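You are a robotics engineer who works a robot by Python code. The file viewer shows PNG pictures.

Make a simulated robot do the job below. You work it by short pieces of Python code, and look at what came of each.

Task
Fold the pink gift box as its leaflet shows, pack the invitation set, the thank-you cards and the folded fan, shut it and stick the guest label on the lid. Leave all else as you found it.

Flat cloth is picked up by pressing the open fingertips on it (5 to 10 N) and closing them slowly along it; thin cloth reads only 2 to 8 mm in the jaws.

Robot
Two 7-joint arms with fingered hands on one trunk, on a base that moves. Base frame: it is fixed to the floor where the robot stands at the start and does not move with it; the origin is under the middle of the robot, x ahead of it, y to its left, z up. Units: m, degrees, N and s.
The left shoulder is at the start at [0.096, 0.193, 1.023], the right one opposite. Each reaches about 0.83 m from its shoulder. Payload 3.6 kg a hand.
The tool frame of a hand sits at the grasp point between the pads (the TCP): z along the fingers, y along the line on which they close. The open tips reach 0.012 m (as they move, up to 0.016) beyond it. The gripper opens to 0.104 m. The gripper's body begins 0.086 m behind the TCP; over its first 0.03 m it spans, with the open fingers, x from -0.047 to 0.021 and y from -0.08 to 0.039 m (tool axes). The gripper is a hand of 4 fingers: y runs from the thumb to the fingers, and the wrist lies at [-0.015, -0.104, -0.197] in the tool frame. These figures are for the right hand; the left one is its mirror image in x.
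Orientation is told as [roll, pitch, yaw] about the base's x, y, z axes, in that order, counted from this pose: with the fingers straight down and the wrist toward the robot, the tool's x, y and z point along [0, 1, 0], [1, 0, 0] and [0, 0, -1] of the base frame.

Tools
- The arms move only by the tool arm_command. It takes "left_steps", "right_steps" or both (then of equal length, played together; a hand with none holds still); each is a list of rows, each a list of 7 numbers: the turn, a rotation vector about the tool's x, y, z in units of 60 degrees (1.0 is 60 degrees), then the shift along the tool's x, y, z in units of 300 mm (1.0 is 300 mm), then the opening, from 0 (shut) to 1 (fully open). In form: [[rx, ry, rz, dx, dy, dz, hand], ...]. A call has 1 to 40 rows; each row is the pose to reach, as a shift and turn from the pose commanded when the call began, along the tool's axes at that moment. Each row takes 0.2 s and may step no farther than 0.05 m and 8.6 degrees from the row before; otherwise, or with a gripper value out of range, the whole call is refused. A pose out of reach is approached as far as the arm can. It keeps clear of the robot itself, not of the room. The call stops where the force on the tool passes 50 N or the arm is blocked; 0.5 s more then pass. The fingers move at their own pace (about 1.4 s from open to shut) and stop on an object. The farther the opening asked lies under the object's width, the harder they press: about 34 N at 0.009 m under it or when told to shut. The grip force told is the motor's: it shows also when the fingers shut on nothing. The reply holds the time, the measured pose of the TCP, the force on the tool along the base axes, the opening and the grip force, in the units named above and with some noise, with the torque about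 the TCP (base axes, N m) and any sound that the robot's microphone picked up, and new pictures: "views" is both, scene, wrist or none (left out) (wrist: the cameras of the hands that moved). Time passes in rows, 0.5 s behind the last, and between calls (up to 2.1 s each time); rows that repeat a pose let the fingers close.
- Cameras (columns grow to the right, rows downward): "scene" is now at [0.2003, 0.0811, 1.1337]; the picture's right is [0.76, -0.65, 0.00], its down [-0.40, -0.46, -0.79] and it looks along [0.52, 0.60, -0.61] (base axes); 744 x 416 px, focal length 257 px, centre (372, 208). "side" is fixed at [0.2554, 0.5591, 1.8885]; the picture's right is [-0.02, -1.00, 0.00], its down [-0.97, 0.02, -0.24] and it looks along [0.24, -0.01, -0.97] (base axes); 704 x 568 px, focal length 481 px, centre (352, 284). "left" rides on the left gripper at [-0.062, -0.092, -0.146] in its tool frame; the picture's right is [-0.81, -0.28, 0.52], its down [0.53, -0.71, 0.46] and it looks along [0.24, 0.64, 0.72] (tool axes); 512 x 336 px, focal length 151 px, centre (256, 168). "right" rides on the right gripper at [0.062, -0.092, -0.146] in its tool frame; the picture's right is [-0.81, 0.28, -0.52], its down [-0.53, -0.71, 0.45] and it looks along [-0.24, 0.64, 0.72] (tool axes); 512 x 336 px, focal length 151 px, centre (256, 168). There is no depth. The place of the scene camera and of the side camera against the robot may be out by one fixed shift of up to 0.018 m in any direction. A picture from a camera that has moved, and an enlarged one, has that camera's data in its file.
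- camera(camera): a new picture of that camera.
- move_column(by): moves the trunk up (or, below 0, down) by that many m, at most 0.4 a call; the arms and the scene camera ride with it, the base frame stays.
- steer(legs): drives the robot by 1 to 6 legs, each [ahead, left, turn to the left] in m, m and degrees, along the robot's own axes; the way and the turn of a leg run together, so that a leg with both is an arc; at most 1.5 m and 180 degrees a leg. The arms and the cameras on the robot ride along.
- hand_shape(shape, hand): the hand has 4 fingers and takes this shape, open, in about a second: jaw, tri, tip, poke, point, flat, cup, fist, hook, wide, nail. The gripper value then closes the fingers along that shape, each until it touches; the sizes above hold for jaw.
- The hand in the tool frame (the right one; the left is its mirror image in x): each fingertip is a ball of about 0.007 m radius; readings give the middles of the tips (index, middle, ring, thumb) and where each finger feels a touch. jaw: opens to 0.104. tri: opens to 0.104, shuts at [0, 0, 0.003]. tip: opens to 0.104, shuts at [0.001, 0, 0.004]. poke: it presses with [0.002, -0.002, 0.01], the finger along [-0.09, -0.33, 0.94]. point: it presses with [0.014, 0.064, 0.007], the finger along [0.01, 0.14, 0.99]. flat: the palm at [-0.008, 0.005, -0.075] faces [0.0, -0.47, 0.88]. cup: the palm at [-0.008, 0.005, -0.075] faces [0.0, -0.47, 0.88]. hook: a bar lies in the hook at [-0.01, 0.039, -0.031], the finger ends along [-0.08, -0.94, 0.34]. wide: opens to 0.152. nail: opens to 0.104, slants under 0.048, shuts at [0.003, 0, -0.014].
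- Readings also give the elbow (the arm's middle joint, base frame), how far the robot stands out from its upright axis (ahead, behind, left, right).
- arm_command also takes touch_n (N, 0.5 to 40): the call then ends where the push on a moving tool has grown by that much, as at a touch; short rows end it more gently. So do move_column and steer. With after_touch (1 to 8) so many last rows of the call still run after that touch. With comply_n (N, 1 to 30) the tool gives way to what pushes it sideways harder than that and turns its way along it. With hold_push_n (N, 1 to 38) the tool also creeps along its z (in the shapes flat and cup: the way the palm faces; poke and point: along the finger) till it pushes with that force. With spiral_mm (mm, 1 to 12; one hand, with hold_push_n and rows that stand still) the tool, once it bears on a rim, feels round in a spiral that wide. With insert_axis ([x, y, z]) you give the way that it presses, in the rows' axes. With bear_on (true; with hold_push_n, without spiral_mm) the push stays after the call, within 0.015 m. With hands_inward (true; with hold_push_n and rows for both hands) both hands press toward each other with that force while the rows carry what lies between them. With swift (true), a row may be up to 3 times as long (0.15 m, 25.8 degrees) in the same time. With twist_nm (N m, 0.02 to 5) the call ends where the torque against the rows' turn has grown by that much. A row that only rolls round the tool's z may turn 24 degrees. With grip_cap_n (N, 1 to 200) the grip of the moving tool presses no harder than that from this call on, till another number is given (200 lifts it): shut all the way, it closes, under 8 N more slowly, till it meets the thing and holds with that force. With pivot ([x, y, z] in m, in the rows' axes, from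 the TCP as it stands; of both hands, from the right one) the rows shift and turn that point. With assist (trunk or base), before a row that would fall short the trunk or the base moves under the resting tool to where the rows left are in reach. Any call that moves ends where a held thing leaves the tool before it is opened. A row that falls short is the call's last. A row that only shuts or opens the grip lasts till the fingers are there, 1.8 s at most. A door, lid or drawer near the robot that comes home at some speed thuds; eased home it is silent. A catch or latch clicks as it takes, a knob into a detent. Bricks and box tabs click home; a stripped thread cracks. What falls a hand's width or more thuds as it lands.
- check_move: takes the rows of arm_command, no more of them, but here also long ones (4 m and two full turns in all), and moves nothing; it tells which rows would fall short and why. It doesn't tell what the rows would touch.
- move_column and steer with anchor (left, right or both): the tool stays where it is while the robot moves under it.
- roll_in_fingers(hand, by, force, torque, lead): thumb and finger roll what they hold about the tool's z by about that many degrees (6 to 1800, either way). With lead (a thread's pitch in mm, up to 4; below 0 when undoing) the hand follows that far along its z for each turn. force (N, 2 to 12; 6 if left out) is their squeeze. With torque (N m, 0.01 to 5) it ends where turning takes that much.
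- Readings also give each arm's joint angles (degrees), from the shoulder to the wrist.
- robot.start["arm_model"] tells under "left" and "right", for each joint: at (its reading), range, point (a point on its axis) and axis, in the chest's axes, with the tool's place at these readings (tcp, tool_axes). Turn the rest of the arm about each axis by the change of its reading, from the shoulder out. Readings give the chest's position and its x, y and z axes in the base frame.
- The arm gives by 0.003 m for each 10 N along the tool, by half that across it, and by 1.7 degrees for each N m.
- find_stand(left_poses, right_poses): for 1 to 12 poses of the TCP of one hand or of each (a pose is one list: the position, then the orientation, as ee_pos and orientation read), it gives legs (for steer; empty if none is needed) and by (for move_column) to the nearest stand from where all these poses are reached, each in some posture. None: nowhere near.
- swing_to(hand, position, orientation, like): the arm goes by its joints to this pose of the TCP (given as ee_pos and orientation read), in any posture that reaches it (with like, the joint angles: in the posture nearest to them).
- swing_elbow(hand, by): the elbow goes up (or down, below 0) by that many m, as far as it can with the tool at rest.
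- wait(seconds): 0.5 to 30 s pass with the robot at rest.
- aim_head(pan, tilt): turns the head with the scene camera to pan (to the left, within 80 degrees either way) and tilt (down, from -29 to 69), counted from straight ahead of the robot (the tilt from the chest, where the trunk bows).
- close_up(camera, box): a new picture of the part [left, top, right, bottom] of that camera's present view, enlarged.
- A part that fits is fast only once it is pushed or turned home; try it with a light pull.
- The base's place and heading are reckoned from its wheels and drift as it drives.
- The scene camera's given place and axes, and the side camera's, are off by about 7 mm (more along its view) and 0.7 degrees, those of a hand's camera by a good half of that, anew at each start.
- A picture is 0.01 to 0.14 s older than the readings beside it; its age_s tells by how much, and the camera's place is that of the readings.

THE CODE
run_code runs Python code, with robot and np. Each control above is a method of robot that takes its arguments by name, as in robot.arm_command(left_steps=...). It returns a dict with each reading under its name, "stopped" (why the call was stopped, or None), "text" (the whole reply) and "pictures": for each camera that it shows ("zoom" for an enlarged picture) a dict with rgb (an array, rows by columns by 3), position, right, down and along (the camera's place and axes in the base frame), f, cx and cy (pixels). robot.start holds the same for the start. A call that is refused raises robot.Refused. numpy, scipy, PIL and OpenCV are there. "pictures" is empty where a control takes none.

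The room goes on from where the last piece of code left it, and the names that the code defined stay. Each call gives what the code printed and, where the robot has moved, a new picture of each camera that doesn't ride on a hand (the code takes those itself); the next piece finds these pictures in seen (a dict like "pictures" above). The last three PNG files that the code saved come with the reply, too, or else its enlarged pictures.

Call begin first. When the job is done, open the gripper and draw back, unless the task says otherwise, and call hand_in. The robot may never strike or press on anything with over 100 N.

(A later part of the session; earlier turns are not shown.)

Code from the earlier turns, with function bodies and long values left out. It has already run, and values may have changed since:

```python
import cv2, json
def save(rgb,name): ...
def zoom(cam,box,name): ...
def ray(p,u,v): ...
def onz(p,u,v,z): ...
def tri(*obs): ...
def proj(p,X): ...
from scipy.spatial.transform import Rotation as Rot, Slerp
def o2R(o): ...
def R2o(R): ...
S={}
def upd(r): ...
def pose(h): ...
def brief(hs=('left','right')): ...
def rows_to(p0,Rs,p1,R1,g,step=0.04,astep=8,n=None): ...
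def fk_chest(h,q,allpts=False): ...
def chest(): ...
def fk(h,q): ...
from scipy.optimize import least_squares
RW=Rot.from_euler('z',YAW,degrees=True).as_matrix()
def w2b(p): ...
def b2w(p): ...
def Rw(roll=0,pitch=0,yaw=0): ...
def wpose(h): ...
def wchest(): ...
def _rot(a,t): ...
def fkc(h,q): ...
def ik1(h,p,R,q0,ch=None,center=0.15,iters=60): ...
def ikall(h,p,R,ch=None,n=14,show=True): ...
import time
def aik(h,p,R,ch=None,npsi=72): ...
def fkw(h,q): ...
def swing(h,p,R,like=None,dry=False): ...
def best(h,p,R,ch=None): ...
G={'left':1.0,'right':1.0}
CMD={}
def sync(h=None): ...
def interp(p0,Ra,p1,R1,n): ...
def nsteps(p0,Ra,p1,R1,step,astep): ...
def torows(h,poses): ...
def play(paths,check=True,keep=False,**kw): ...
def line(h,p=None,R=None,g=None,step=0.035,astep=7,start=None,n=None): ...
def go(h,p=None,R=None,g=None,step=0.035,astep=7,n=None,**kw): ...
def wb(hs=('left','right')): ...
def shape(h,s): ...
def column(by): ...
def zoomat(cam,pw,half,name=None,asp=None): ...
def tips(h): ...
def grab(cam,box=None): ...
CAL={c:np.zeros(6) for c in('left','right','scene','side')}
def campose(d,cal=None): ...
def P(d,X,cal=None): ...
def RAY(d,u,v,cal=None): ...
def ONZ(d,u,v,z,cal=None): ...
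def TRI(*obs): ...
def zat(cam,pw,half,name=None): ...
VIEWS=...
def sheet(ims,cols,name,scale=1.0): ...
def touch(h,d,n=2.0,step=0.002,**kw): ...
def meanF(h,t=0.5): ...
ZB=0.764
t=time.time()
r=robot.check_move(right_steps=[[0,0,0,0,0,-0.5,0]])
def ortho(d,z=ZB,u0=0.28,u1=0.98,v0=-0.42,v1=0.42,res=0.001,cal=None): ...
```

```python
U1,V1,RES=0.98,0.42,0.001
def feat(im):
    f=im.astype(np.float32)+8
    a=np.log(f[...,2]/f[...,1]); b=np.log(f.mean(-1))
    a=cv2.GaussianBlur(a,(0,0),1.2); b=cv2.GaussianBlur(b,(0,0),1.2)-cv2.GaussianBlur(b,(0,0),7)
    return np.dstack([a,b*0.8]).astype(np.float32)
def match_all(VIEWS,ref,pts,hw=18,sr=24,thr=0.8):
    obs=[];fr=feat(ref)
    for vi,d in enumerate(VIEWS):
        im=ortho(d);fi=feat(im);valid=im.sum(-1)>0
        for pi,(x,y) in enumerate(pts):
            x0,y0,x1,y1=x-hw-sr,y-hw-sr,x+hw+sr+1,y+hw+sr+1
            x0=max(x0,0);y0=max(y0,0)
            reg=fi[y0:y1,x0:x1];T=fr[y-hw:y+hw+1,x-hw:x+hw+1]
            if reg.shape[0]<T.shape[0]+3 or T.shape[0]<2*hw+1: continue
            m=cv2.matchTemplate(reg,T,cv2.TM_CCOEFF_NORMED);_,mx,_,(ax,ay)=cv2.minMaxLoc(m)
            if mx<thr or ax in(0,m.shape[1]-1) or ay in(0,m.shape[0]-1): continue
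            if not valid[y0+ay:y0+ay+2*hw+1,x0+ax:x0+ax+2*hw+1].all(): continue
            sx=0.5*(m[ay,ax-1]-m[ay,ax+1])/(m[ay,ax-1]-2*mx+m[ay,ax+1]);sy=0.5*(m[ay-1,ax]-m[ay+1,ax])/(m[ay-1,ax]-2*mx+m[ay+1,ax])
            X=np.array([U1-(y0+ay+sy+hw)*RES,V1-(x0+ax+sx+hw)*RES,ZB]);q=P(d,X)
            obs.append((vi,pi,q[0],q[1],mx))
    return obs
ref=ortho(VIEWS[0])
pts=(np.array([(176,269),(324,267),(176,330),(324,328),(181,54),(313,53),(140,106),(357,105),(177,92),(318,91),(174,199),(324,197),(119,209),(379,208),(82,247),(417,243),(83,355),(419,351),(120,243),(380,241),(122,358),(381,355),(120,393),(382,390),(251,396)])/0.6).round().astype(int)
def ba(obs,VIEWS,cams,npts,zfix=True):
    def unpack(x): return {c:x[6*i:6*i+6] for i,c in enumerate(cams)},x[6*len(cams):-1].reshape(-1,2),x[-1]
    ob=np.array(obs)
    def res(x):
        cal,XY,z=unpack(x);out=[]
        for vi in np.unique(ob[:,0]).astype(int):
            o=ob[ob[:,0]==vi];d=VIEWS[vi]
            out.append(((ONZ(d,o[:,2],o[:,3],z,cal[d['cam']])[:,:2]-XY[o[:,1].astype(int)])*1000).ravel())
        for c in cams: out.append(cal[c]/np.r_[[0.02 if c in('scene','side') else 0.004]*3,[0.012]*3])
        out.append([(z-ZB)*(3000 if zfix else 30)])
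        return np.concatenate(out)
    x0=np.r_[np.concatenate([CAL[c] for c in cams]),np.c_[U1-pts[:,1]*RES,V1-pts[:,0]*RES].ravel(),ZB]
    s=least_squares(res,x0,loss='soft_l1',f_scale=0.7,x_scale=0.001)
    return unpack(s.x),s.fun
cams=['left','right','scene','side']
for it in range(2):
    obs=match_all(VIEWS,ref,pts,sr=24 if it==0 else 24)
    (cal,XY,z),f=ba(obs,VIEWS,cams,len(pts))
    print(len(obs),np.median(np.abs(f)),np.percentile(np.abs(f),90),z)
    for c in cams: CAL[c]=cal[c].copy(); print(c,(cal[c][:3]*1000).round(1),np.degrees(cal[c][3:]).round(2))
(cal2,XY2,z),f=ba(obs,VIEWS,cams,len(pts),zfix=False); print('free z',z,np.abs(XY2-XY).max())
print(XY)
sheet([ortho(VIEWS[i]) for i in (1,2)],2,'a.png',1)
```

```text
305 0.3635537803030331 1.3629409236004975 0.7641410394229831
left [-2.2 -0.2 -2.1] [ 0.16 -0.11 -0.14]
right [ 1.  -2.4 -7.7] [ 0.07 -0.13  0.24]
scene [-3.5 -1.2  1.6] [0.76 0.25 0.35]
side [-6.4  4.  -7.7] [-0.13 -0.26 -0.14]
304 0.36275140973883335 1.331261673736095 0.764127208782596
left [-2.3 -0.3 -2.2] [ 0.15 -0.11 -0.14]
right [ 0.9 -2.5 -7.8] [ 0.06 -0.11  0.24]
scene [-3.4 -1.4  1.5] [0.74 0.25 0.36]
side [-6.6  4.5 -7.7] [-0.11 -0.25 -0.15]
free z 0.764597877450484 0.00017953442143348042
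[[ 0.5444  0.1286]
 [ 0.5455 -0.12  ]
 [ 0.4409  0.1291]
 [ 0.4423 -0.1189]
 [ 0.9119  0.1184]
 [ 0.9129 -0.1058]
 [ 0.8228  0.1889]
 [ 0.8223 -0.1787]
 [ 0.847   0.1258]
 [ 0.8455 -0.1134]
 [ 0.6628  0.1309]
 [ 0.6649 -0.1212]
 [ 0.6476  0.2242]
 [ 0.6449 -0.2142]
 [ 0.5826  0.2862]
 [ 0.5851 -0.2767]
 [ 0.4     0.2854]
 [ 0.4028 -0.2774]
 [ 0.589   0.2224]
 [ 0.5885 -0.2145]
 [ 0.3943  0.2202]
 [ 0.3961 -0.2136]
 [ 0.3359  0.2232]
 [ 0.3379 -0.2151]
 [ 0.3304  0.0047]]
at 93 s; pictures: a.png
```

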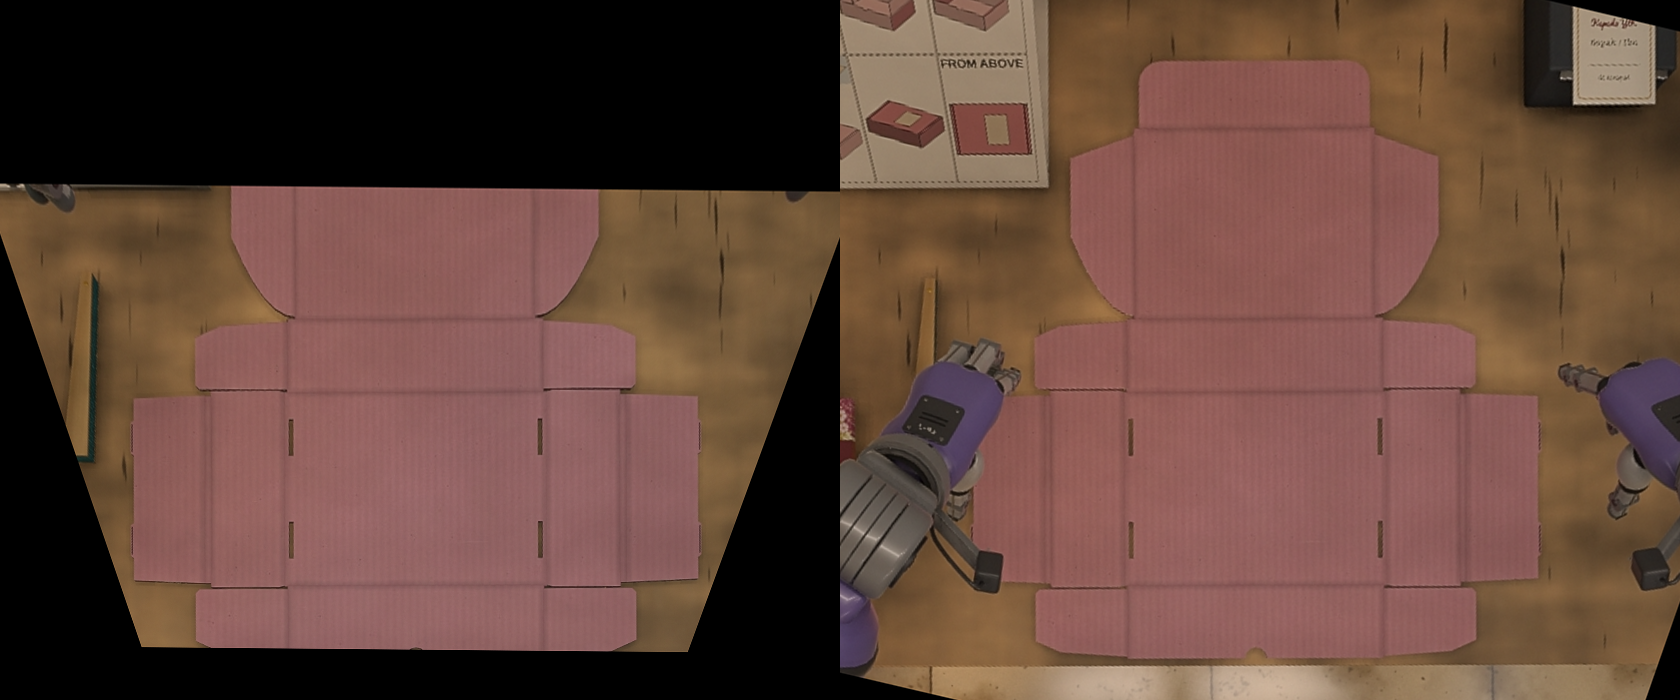

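```python
def settle(h):
    upd(robot.wait(seconds=0.5)); sync(h)
def gop(h,p,R=None,g=None,tol=0.0008,**kw):
    """free-air move with one correction"""
    r=go(h,p,R,g,**kw)
    if r['stopped']: return r
    if np.linalg.norm(wpose(h)[0]-p)>tol:
        settle(h)
        if np.linalg.norm(wpose(h)[0]-p)>tol: r=go(h,p,R,g,keep=True)
    return r
def press(h,n,rows=4,**kw):
    p,R=CMD[h]; return play({h:[(p,R,G[h])]*rows},hold_push_n=n,**kw)
go('right',[0.48,-0.28,0.92],Rw(0,0,20))
shape('left','tip'); print(S['left_fingertips'])
go('left',[0.54,0.06,0.88],Rw(0,0,-85))
gop('left',[0.55,0.0045,0.785],Rw(0,0,-90)); wb(['left']); print(tips('left'))
touch('left',[0,0,-0.02],n=2,step=0.001); wb(['left'])
press('left',6); wb(['left'])
p,R=CMD['left']
go('left',p+[-0.05,0,0],R,step=0.004,hold_push_n=6); wb(['left'])
d=grab('side'); save(ortho(zat('side',[0.55,0,ZB],200),u0=0.2),'a.png')
```

```text
[[-0.0003, 0.0577, 0.0027], [0.0097, -0.0029, -0.0458], [0.0243, -0.0079, -0.0507], [-0.0004, -0.0589, 0.0019]]
left [0.5502 0.0036 0.7851] [  0.2  -0.1 -90.1] F [ 0.7 -0.1 -0.4] w 0.104 0.2 J [ 70   8 -39  57  65 -76 -68]
[[ 0.5496 -0.0545  0.7821]
 [ 0.5597  0.0068  0.8318]
 [ 0.5745  0.0103  0.8406]
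 [ 0.5501  0.0632  0.7836]]
stopped: stopped in row 16 (left hand): the force on the tool changed by as much as was asked; the commanded pose now lies on the row's line, as far along as the tool got
left [0.5504 0.0042 0.7716] [  0.2  -0.1 -90. ] F [ 0.9 -0.5  1.2] w 0.104 0.1 J [ 70   7 -39  54  65 -74 -70]
left_touch: [[0.0001, 0.0577, 0.0091], -, -, [-0.0004, -0.06, 0.0093]]
left [0.5514 0.0043 0.7698] [  0.3  -0.1 -90. ] F [-0.9 -0.1  6.6] w 0.104 0.0 J [ 70   7 -39  54  65 -74 -70]
left_touch: [[-0.0002, 0.0593, 0.0086], -, -, [0.0005, -0.06, 0.0073]]
left [0.5016 0.0039 0.7713] [  0.3   0.2 -90.2] F [ 2.6 -0.9  5.6] w 0.0858 0.1 J [ 62  13 -40  72  63 -76 -61]
left_touch: [[-0.0013, 0.058, 0.0079], -, -, [-0.0035, -0.0626, 0.0077]]
at 108 s; pictures: scene, side, a.png
```

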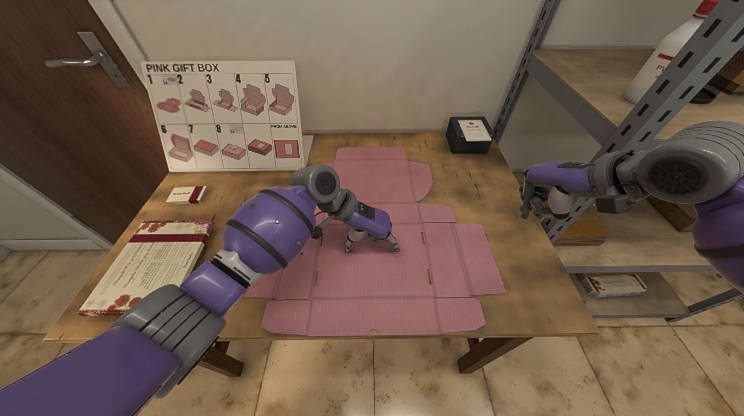

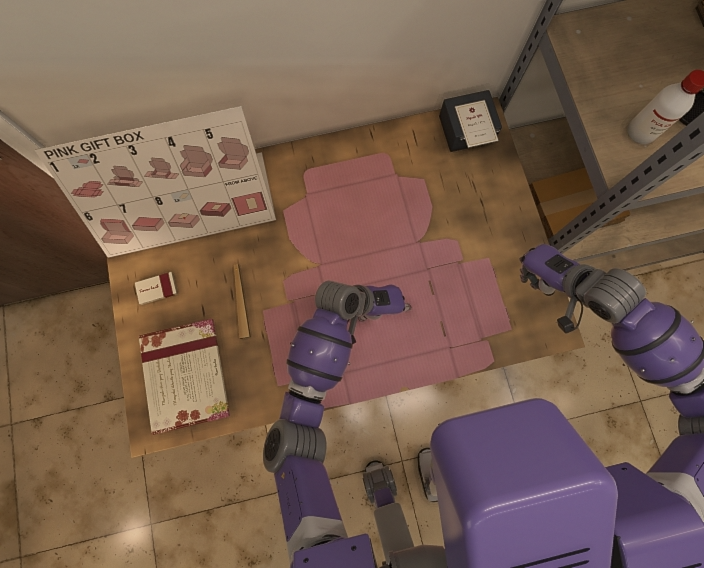

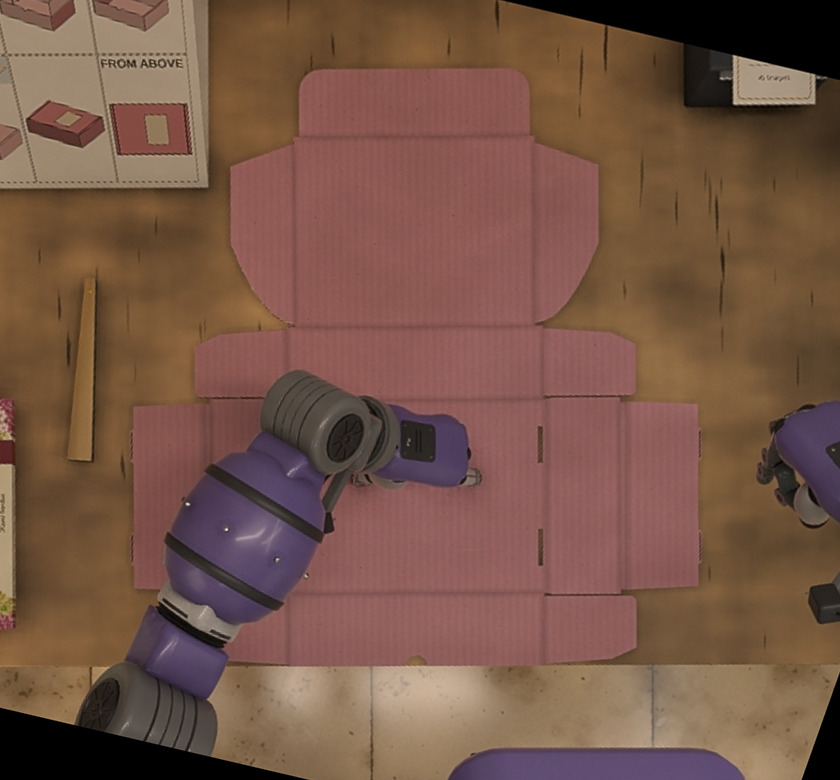

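```python
p,R=CMD['left']; go('left',p+[0,0,0.03]); go('left',[0.5,0.2,0.9],Rw(0,0,-40))
shape('right','nail')
Rt=Rot.from_euler('y',40,degrees=True).as_matrix()@Rw(0,0,90)
go('right',[0.42,-0.03,1.03],Rt,g=0.8)
ims=[]
for g in (0.8,0.65,0.55,0.45,0.25,0.0):
    go('right',g=g,n=4); print(g,S['right_grip_width'],S['right_fingertips'])
    z=zat('scene',wpose('right')[0]-0.01*Rt[:,2],62); im=z['rgb'].copy()
    for t_ in tips('right')[[0,3]]:
        c=P(z,t_); cv2.circle(im,(int(c[0]),int(c[1])),2,(255,255,0),-1)
    ims.append(im[40:300])
sheet(ims,2,'a.png')
```

```text
0.8 0.0839 [[0.0001, 0.0482, 0.0041], [-0.0092, -0.0046, -0.0468], [-0.0248, -0.0066, -0.0551], [0.0003, -0.0497, 0.0027]]
0.65 0.0667 [[-0.0001, 0.0412, -0.0008], [-0.0092, -0.0046, -0.0468], [-0.0248, -0.0066, -0.0551], [-0.0015, -0.0416, 0.0008]]
0.55 0.0563 [[0.0002, 0.0371, -0.0069], [-0.0092, -0.0046, -0.0468], [-0.0248, -0.0066, -0.0551], [0.0001, -0.0376, -0.0074]]
0.45 0.0478 [[0.0014, 0.0309, -0.0138], [-0.0092, -0.0046, -0.0468], [-0.0255, -0.0069, -0.0563], [0.0015, -0.0309, -0.0137]]
0.25 0.0259 [[0.0035, 0.0204, -0.014], [-0.0092, -0.0046, -0.0468], [-0.0251, -0.0064, -0.0553], [0.0022, -0.0216, -0.0151]]
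0.0 0.0001 [[0.0049, 0.0028, -0.0137], [-0.0079, -0.0042, -0.0522], [-0.0254, -0.0071, -0.0603], [0.0032, -0.0058, -0.0154]]
at 128 s; pictures: scene, side, a.png
```

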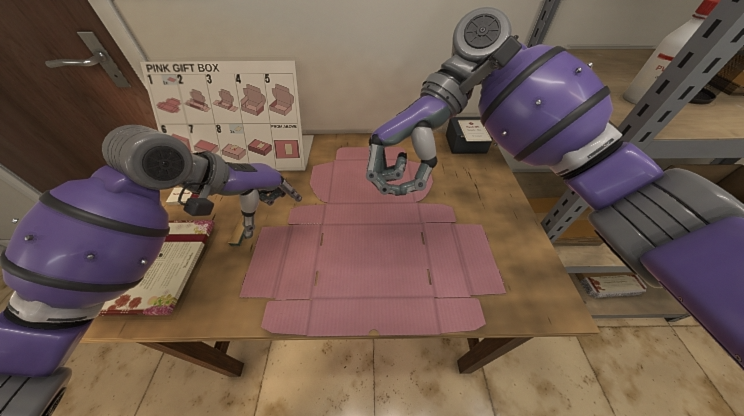

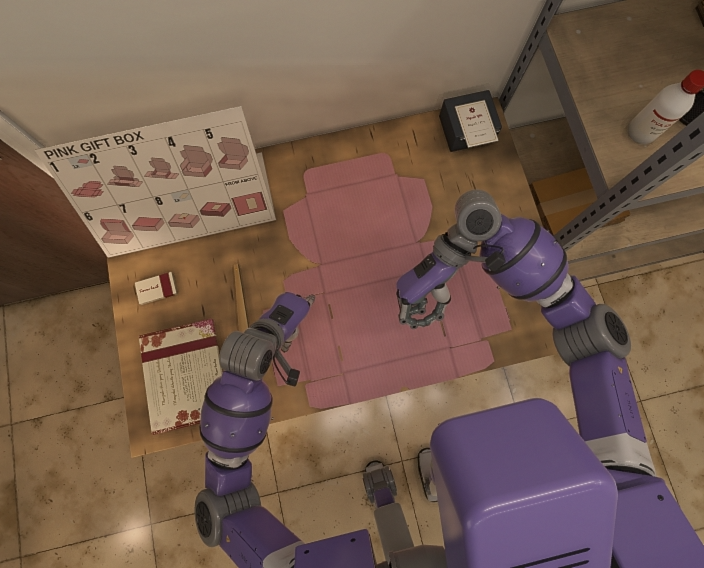

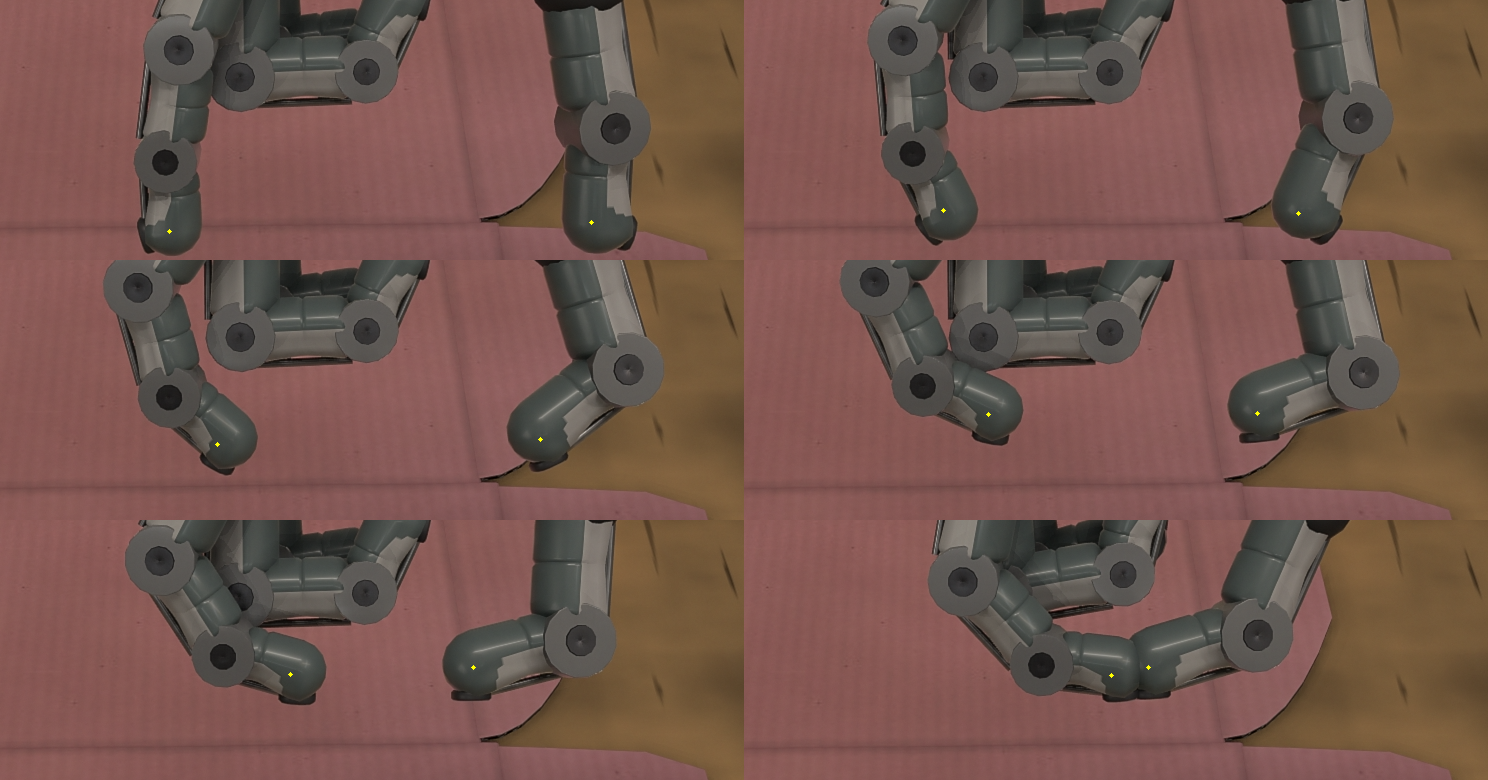

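```python
def Rx(a): return Rot.from_euler('x',a,degrees=True).as_matrix()
def Ry(a): return Rot.from_euler('y',a,degrees=True).as_matrix()
def Rz(a): return Rot.from_euler('z',a,degrees=True).as_matrix()
def tipoff(h,i): return np.array(S[h+'_fingertips'][i])
def at(h,i,pt,R): return np.array(pt,float)-R@tipoff(h,i)
go('right',[0.47,-0.22,0.9],Rw(0,0,90),g=0.55)
go('left',[0.49,0.06,0.86],Rw(0,0,-85))
gop('left',[0.485,0.03,0.785],Rw(0,0,-90))
touch('left',[0,0,-0.02],n=2,step=0.001)
press('left',10,bear_on=True)
Rn=Rx(12)@Rw(0,0,90)
gop('right',at('right',3,[0.485,-0.295,0.785],Rn),Rn); print(tips('right'))
touch('right',[0,0,-0.025],n=2,step=0.001); wb(); print(tips('right'))
zat('right',tips('right')[3],45,'a.png'); zat('scene',tips('right')[3],62,'b.png')
```

```text
stopped: stopped in row 16 (left hand): the force on the tool changed by as much as was asked; the commanded pose now lies on the row's line, as far along as the tool got
[[ 0.4837 -0.2273  0.7992]
 [ 0.4913 -0.275   0.8302]
 [ 0.5087 -0.2798  0.8388]
 [ 0.4838 -0.2971  0.7855]]
stopped: stopped in row 19 (right hand): the force on the tool changed by as much as was asked; the commanded pose now lies on the row's line, as far along as the tool got
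left [0.4855 0.0242 0.7689] [  0.1  -1.4 -89.8] F [-0.7 -3.7 10.1] w 0.0928 0.1 J [ 59  17 -39  78  66 -76 -61]
right [ 0.4847 -0.2607  0.7698] [ -0.3 -12.   90. ] F [ 0.3 -0.2  0.2] w 0.0567 0.1 J [ 60  42 -35  58 102 -82 -98]
left_touch: [[-0.0021, 0.0591, 0.008], -, -, [0.0, -0.0637, 0.0052]]
[[ 0.4846 -0.2272  0.7838]
 [ 0.4923 -0.2749  0.8147]
 [ 0.5096 -0.2797  0.8232]
 [ 0.4847 -0.2969  0.77  ]]
at 146 s; pictures: scene, side, a.png, b.png
```

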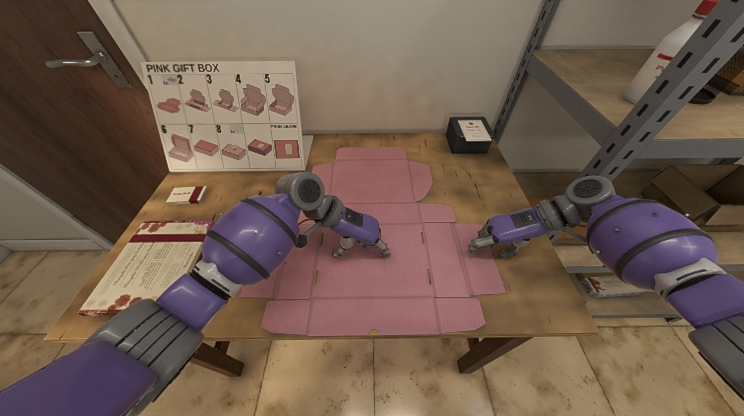

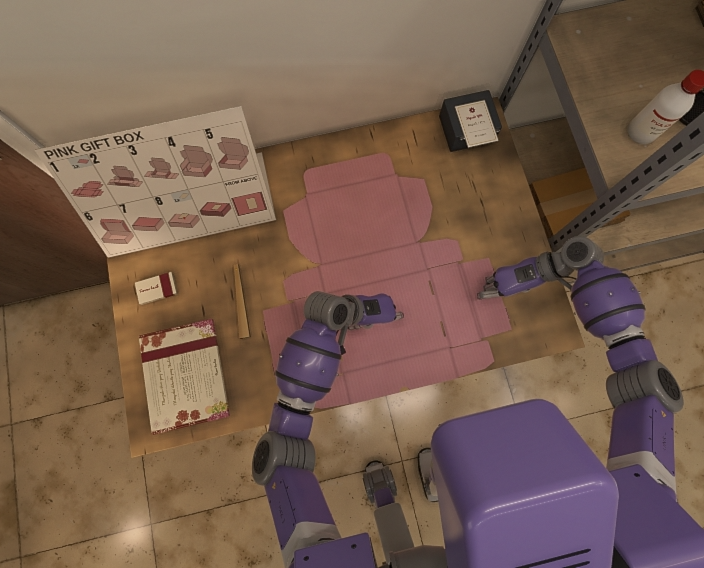

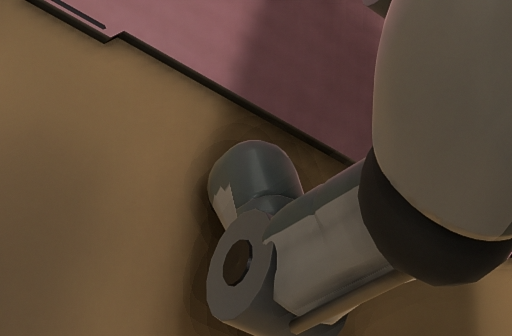

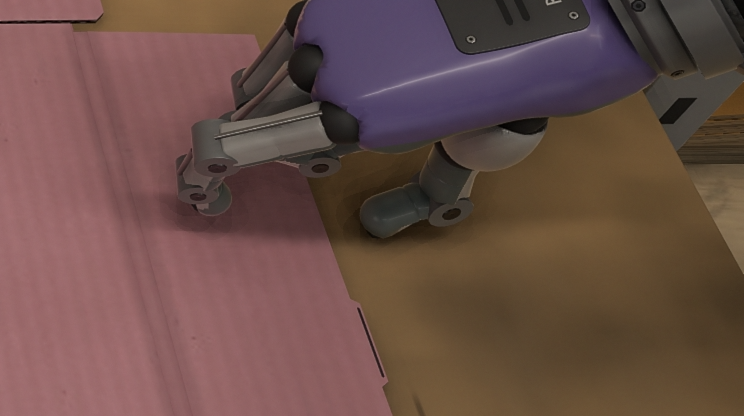

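```python
p,R=CMD['right']; p0=p+[0,0,-0.0008]
ims=[]
for dv in (0.008,0.012,0.015,0.018,0.021):
    go('right',p0+[0,dv,0],R,step=0.001,keep=True)
    F=meanF('right'); print(dv,F.round(1),tips('right')[3],S.get('right_touch'))
    ims.append(zat('scene',[0.485,-0.275,0.77],62)['rgb'][100:330,150:600])
    if F[1]<-6: break
sheet(ims,3,'a.png'); zat('left',[0.485,-0.275,0.77],43,'b.png')
```

```text
0.008 [ 0.  -1.8  3.4] [ 0.4845 -0.2909  0.769 ] [None, None, None, [-0.0037, -0.0335, 0.0015]]
0.012 [ 0.2 -1.   2.5] [ 0.4841 -0.2868  0.7699] [None, None, None, [-0.0036, -0.0343, 0.0013]]
0.015 [-1.3 -1.3  4.5] [ 0.4828 -0.2859  0.7684] [None, None, None, [-0.0016, -0.0348, 0.0013]]
0.018 [-0.8 -1.8  5.2] [ 0.484  -0.2809  0.7682] [None, None, None, [-0.0038, -0.0351, 0.0019]]
0.021 [-0.  -3.9  5.3] [ 0.4826 -0.2815  0.7693] [None, None, None, [-0.0003, -0.0345, -0.0006]]
at 160 s; pictures: scene, side, a.png, b.png
```

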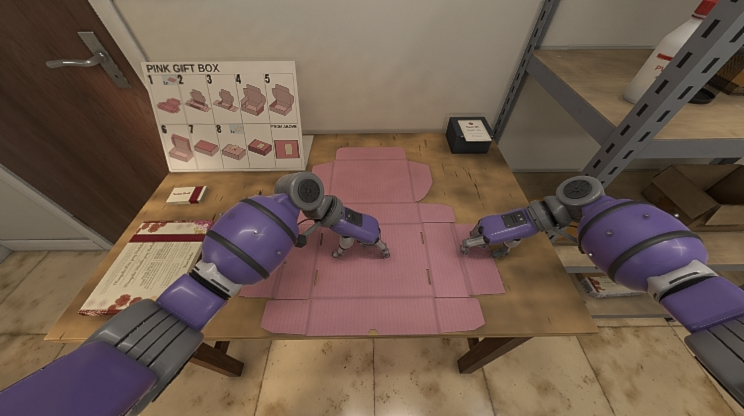

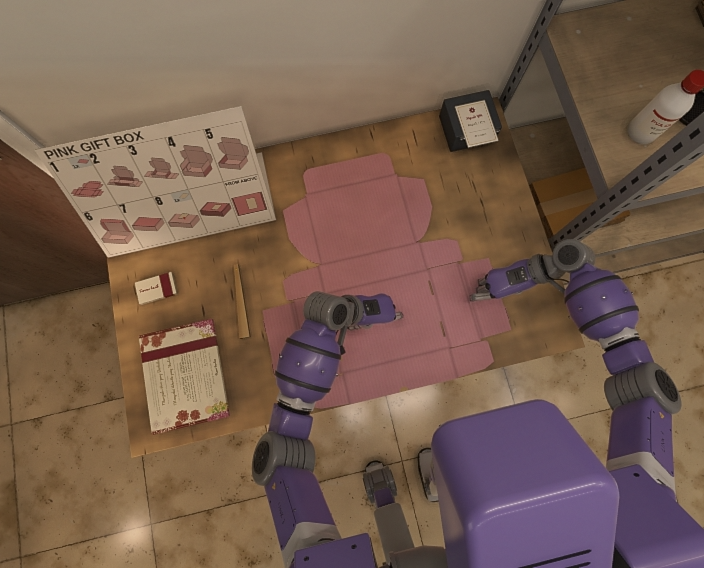

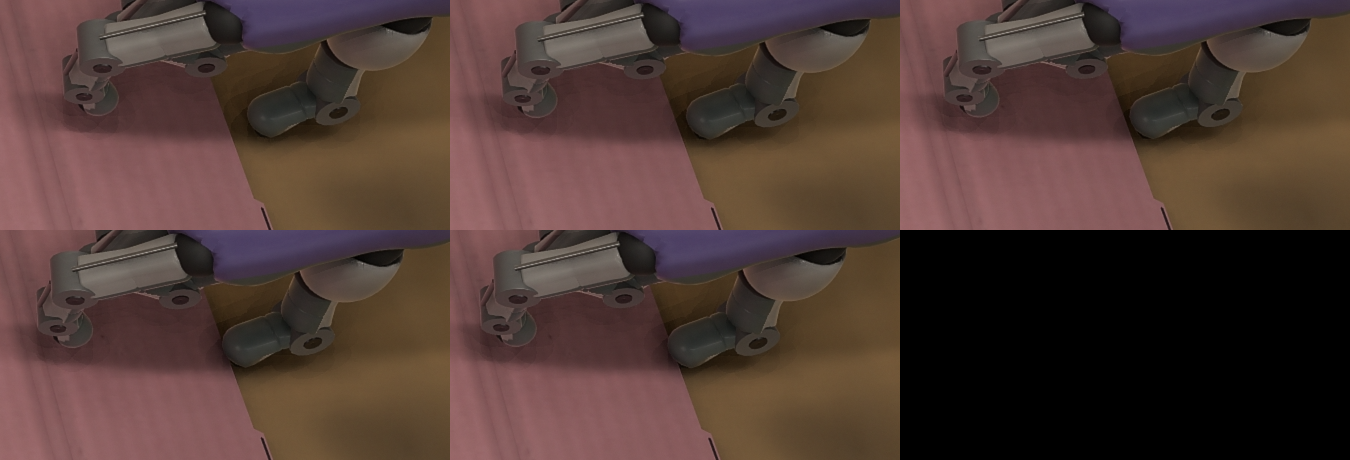

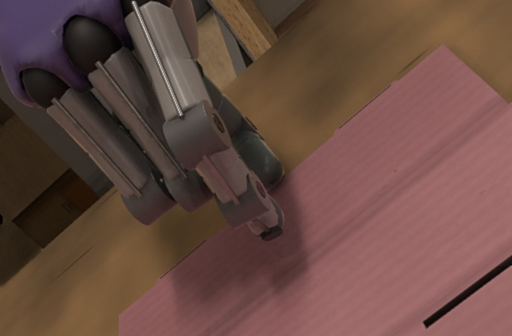

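```python
p0,R=CMD['right']
ims=[]
for dv,dz in ((0.001,0.002),(0.002,0.005),(0.002,0.009),(0.003,0.014)):
    go('right',p0+[0,dv,dz],R,step=0.001,keep=True)
    F=meanF('right'); print(dv,dz,F.round(1),tips('right')[3],S.get('right_touch'))
    ims.append(zat('scene',[0.47,-0.255,0.77],62)['rgb'])
sheet(ims,2,'a.png')
```

```text
0.001 0.002 [-0.8 -4.   2.6] [ 0.484  -0.2778  0.7702] [None, None, None, [-0.0006, -0.0336, -0.0002]]
0.002 0.005 [ 0.3 -3.4 -0.1] [ 0.4849 -0.2783  0.7721] [None, None, None, [-0.0029, -0.0348, 0.0008]]
0.002 0.009 [ 0.7 -3.4  0.4] [ 0.4818 -0.2775  0.7752] [None, None, None, [-0.0027, -0.0345, 0.0005]]
0.003 0.014 [-0.4 -2.5 -0.1] [ 0.4836 -0.2749  0.7804] [None, None, None, [-0.0039, -0.0339, 0.001]]
at 171 s; pictures: scene, side, a.png
```

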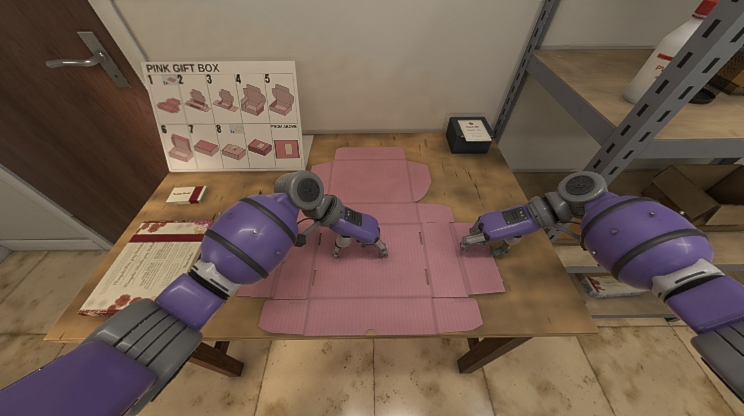

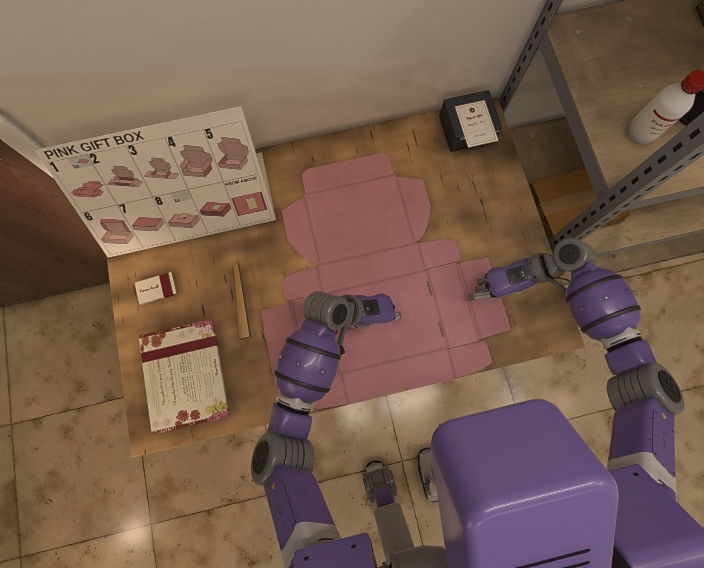

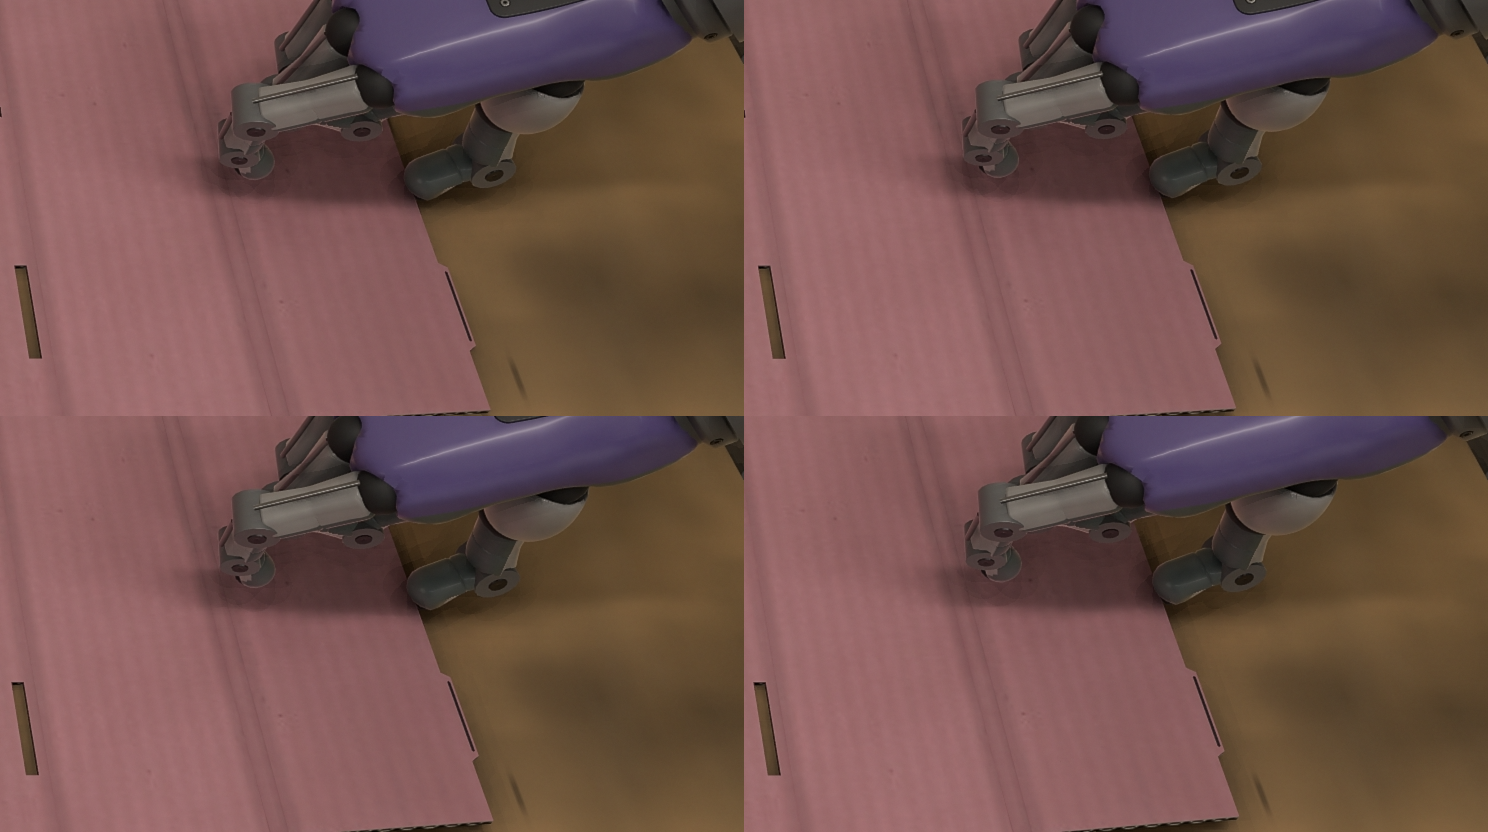

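```python
p0,R=CMD['right']
go('right',p0+[0,-0.02,0],R,step=0.003); go('right',p0+[0,-0.02,0.1],R)
zat('scene',[0.47,-0.225,0.77],100,'b.png')
p,R=wpose('left'); sync('left'); go('left',p+[0,0,0.03],R); go('left',[0.45,0.3,0.93],Rw(0,0,-20))
save(ortho(zat('side',[0.55,0,ZB],200),u0=0.2),'a.png')
```

```text
at 180 s; pictures: scene, side, b.png, a.png
```

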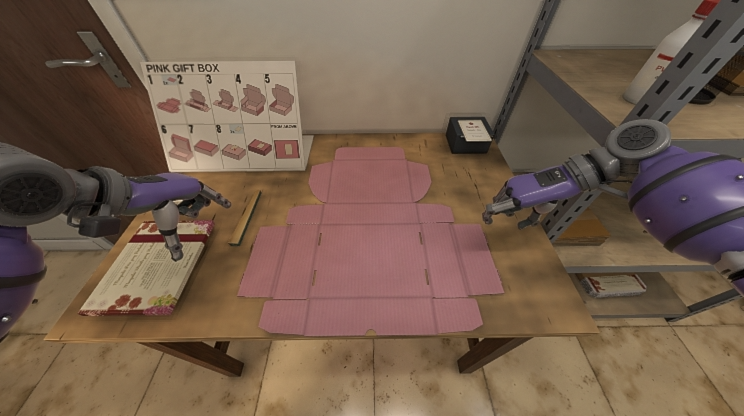

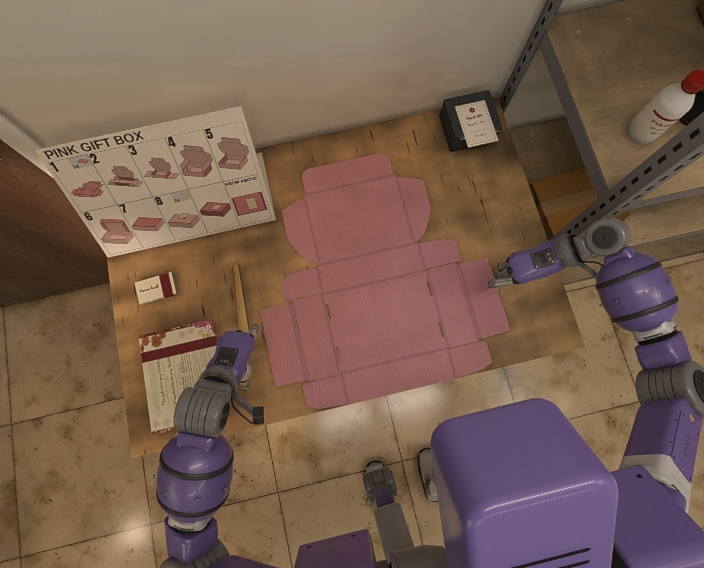

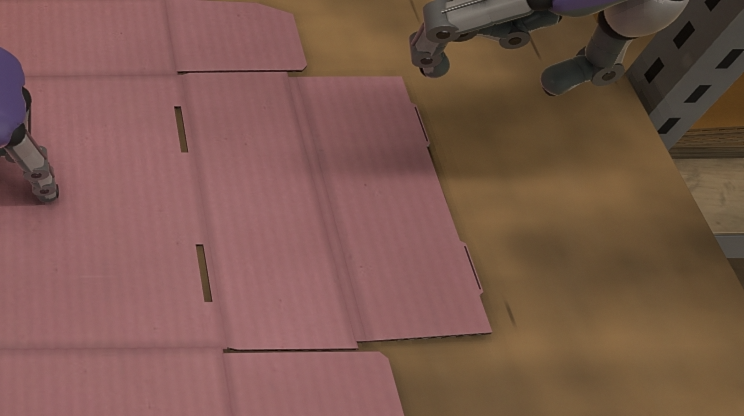

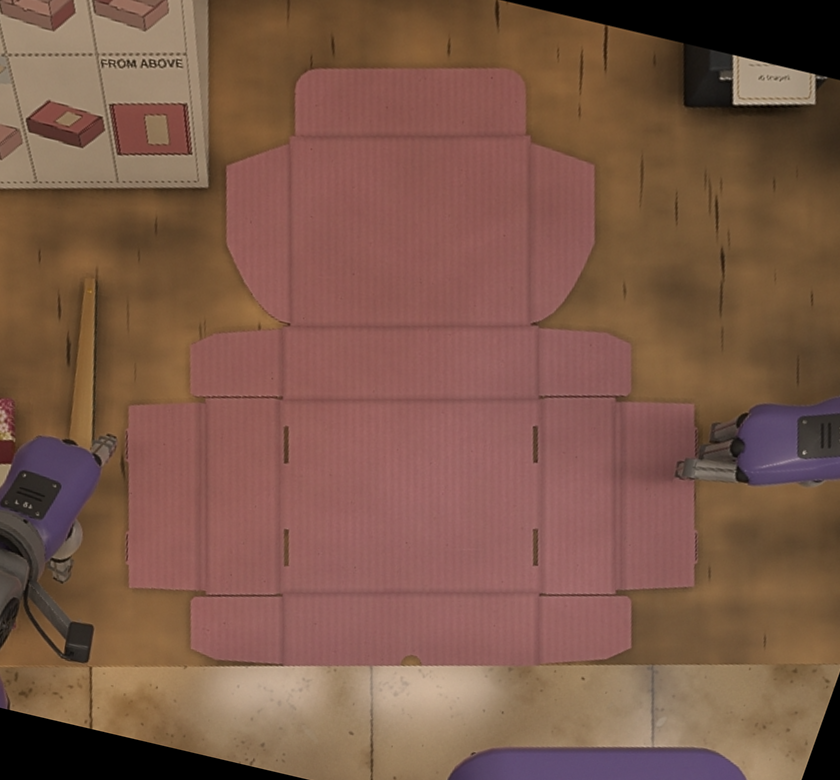

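```python
shape('left','poke'); shape('right','poke')
def both(pl,Rl,pr,Rr,gl=None,gr=None,step=0.035,astep=7,**kw):
    Rl=CMD['left'][1] if Rl is None else Rl; Rr=CMD['right'][1] if Rr is None else Rr
    pl=CMD['left'][0] if pl is None else pl; pr=CMD['right'][0] if pr is None else pr
    n=max(nsteps(*CMD['left'],pl,Rl,step,astep),nsteps(*CMD['right'],pr,Rr,step,astep))
    return play({'left':line('left',pl,Rl,gl,n=n),'right':line('right',pr,Rr,gr,n=n)},**kw)
Rl=Rw(0,0,-10);Rr=Rw(0,0,10)
both([0.597,0.262,0.85],Rl,[0.597,-0.244,0.85],Rr)
gop('left',at('left',0,[0.597,0.262,0.785],Rl),Rl); gop('right',at('right',0,[0.597,-0.244,0.785],Rr),Rr)
both(at('left',0,[0.597,0.262,0.7693],Rl),Rl,at('right',0,[0.597,-0.244,0.7693],Rr),Rr,step=0.004,keep=True); wb(); print(tips('left')[0],tips('right')[0])
both(at('left',0,[0.546,0.262,0.7693],Rl),Rl,at('right',0,[0.546,-0.244,0.7693],Rr),Rr,step=0.003,keep=True); wb(); print(tips('left')[0],tips('right')[0])
both([0.55,0.262,0.80],Rl,[0.55,-0.244,0.80],Rr)
both([0.5,0.3,0.93],Rl,[0.5,-0.3,0.93],Rr)
save(ortho(zat('side',[0.55,0,ZB],200),u0=0.2),'a.png')
```

```text
left [0.5965 0.2644 0.7752] [  0.2  -0.3 -10.2] F [ 0.5  0.6 -0.3] w 0.0 0.1 J [ 51  29 -20  79  33 -59   2]
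right [ 0.6002 -0.2462  0.7726] [ 0.1  0.  10.2] F [ 0.4  0.1 -0.8] w 0.0 0.1 J [ 59  38 -40  77  40 -52  14]
[0.5974 0.2626 0.7716] [ 0.6    -0.2443  0.77  ]
left [0.5465 0.2647 0.7757] [  0.2  -0.3 -10.2] F [-1.1 -0.2  0.4] w 0.0 0.1 J [ 41  33 -17  92  32 -61   6]
right [ 0.5492 -0.2463  0.7718] [ 0.1  0.  10.2] F [0.7 0.3 1.5] w 0.0 0.1 J [ 51  44 -38  91  37 -53  21]
right_touch: [[0.0028, 0.0023, 0.0096], -, -, -]
[0.5474 0.2628 0.7721] [ 0.5502 -0.2442  0.7695]
at 197 s; pictures: scene, side, a.png
```

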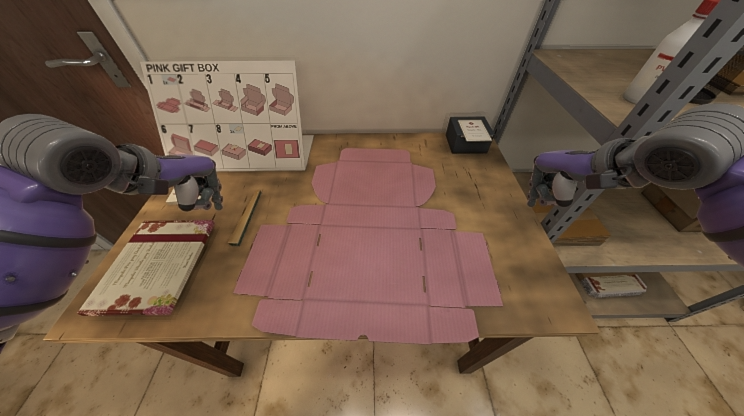

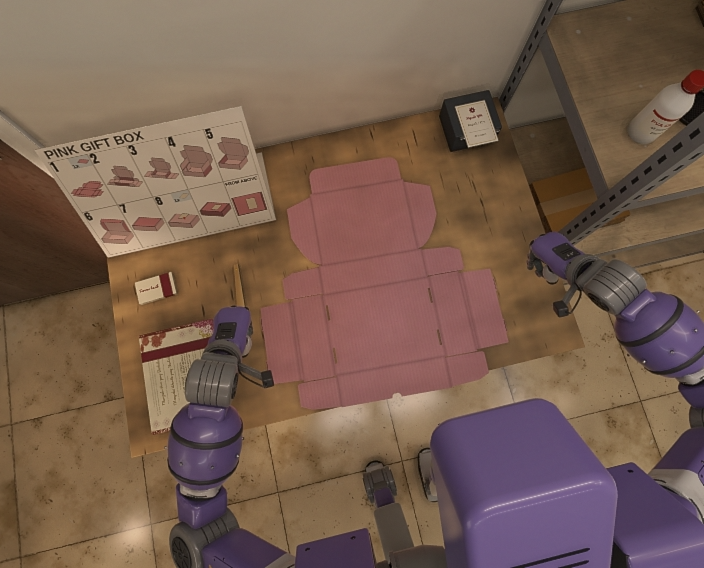

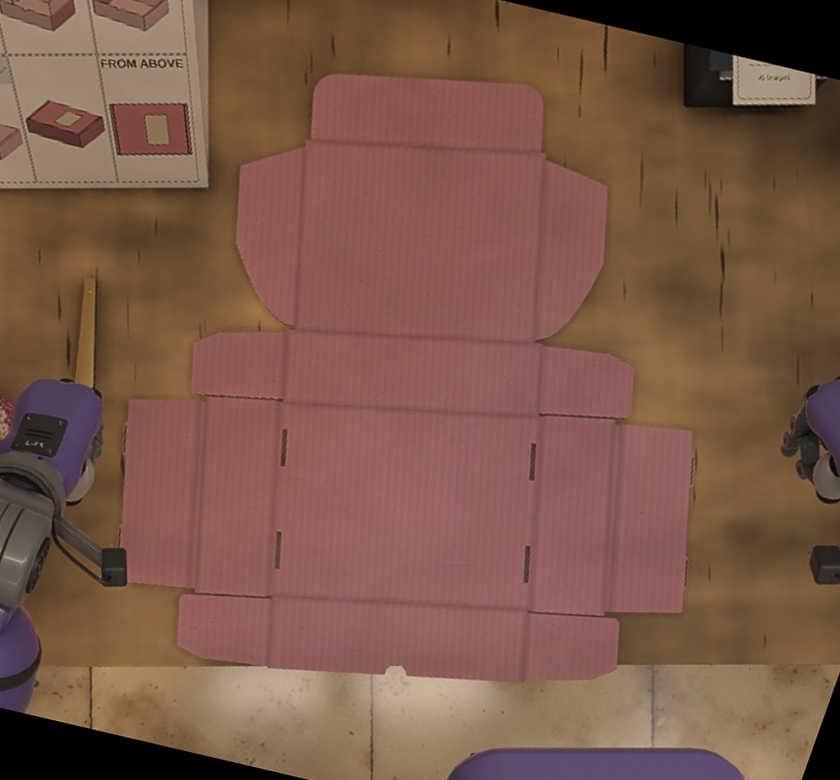

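```python
def down(h,maxd=0.03,n=2.0,back=0.0004):
    touch(h,[0,0,-maxd],n=n,step=0.001)
    F=meanF(h); sync(h)
    return F
import io,contextlib
def quiet(f,*a,**k):
    with contextlib.redirect_stdout(io.StringIO()): return f(*a,**k)
both([0.602,0.262,0.82],Rl,[0.574,-0.245,0.82],Rr)
gop('left',at('left',0,[0.602,0.262,0.78],Rl),Rl); gop('right',at('right',0,[0.574,-0.245,0.78],Rr),Rr)
print(quiet(down,'left'),tips('left')[0]); print(quiet(down,'right'),tips('right')[0])
pl=CMD['left'][0];pr=CMD['right'][0]
go('left',pl+[-0.028,0,0],step=0.003,keep=True); wb(['left'])
both(pl+[-0.056,0,0],None,pr+[-0.028,0,0],None,step=0.003,keep=True); wb(); print(tips('left')[0],tips('right')[0])
both([0.55,0.262,0.80],Rl,[0.55,-0.244,0.80],Rr)
both([0.5,0.3,0.93],Rl,[0.5,-0.3,0.93],Rr)
save(ortho(zat('side',[0.55,0,ZB],200),u0=0.2),'a.png')
```

```text
[-0.1097  0.0133 -0.11  ] [0.6022 0.2608 0.7677]
[-0.0496  0.1027  0.52  ] [ 0.5727 -0.2444  0.7673]
left [0.5745 0.2653 0.7731] [  0.1  -0.3 -10.1] F [ 0.5 -0.1  1. ] w 0.0 0.1 J [ 47  31 -19  85  33 -60   4]
left_touch: [[-0.0021, -0.0011, 0.0078], -, -, -]
right_touch: [[0.0064, 0.0025, 0.0107], -, -, -]
left [0.5462 0.2644 0.7702] [  0.1  -0.3 -10.1] F [ 0.8 -0.3  1.9] w 0.0 0.1 J [ 42  33 -18  92  32 -60   7]
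right [ 0.5458 -0.2466  0.7714] [-0.3  0.   9.7] F [ 0.4 -0.4  2.3] w 0.0 0.0 J [ 50  44 -38  92  36 -53  23]
left_touch: [[-0.0029, -0.0006, 0.0093], -, -, -]
right_touch: [[0.0045, 0.0003, 0.0093], -, -, -]
[0.5433 0.2619 0.7685] [ 0.5467 -0.2452  0.7683]
at 217 s; pictures: scene, side, a.png
```

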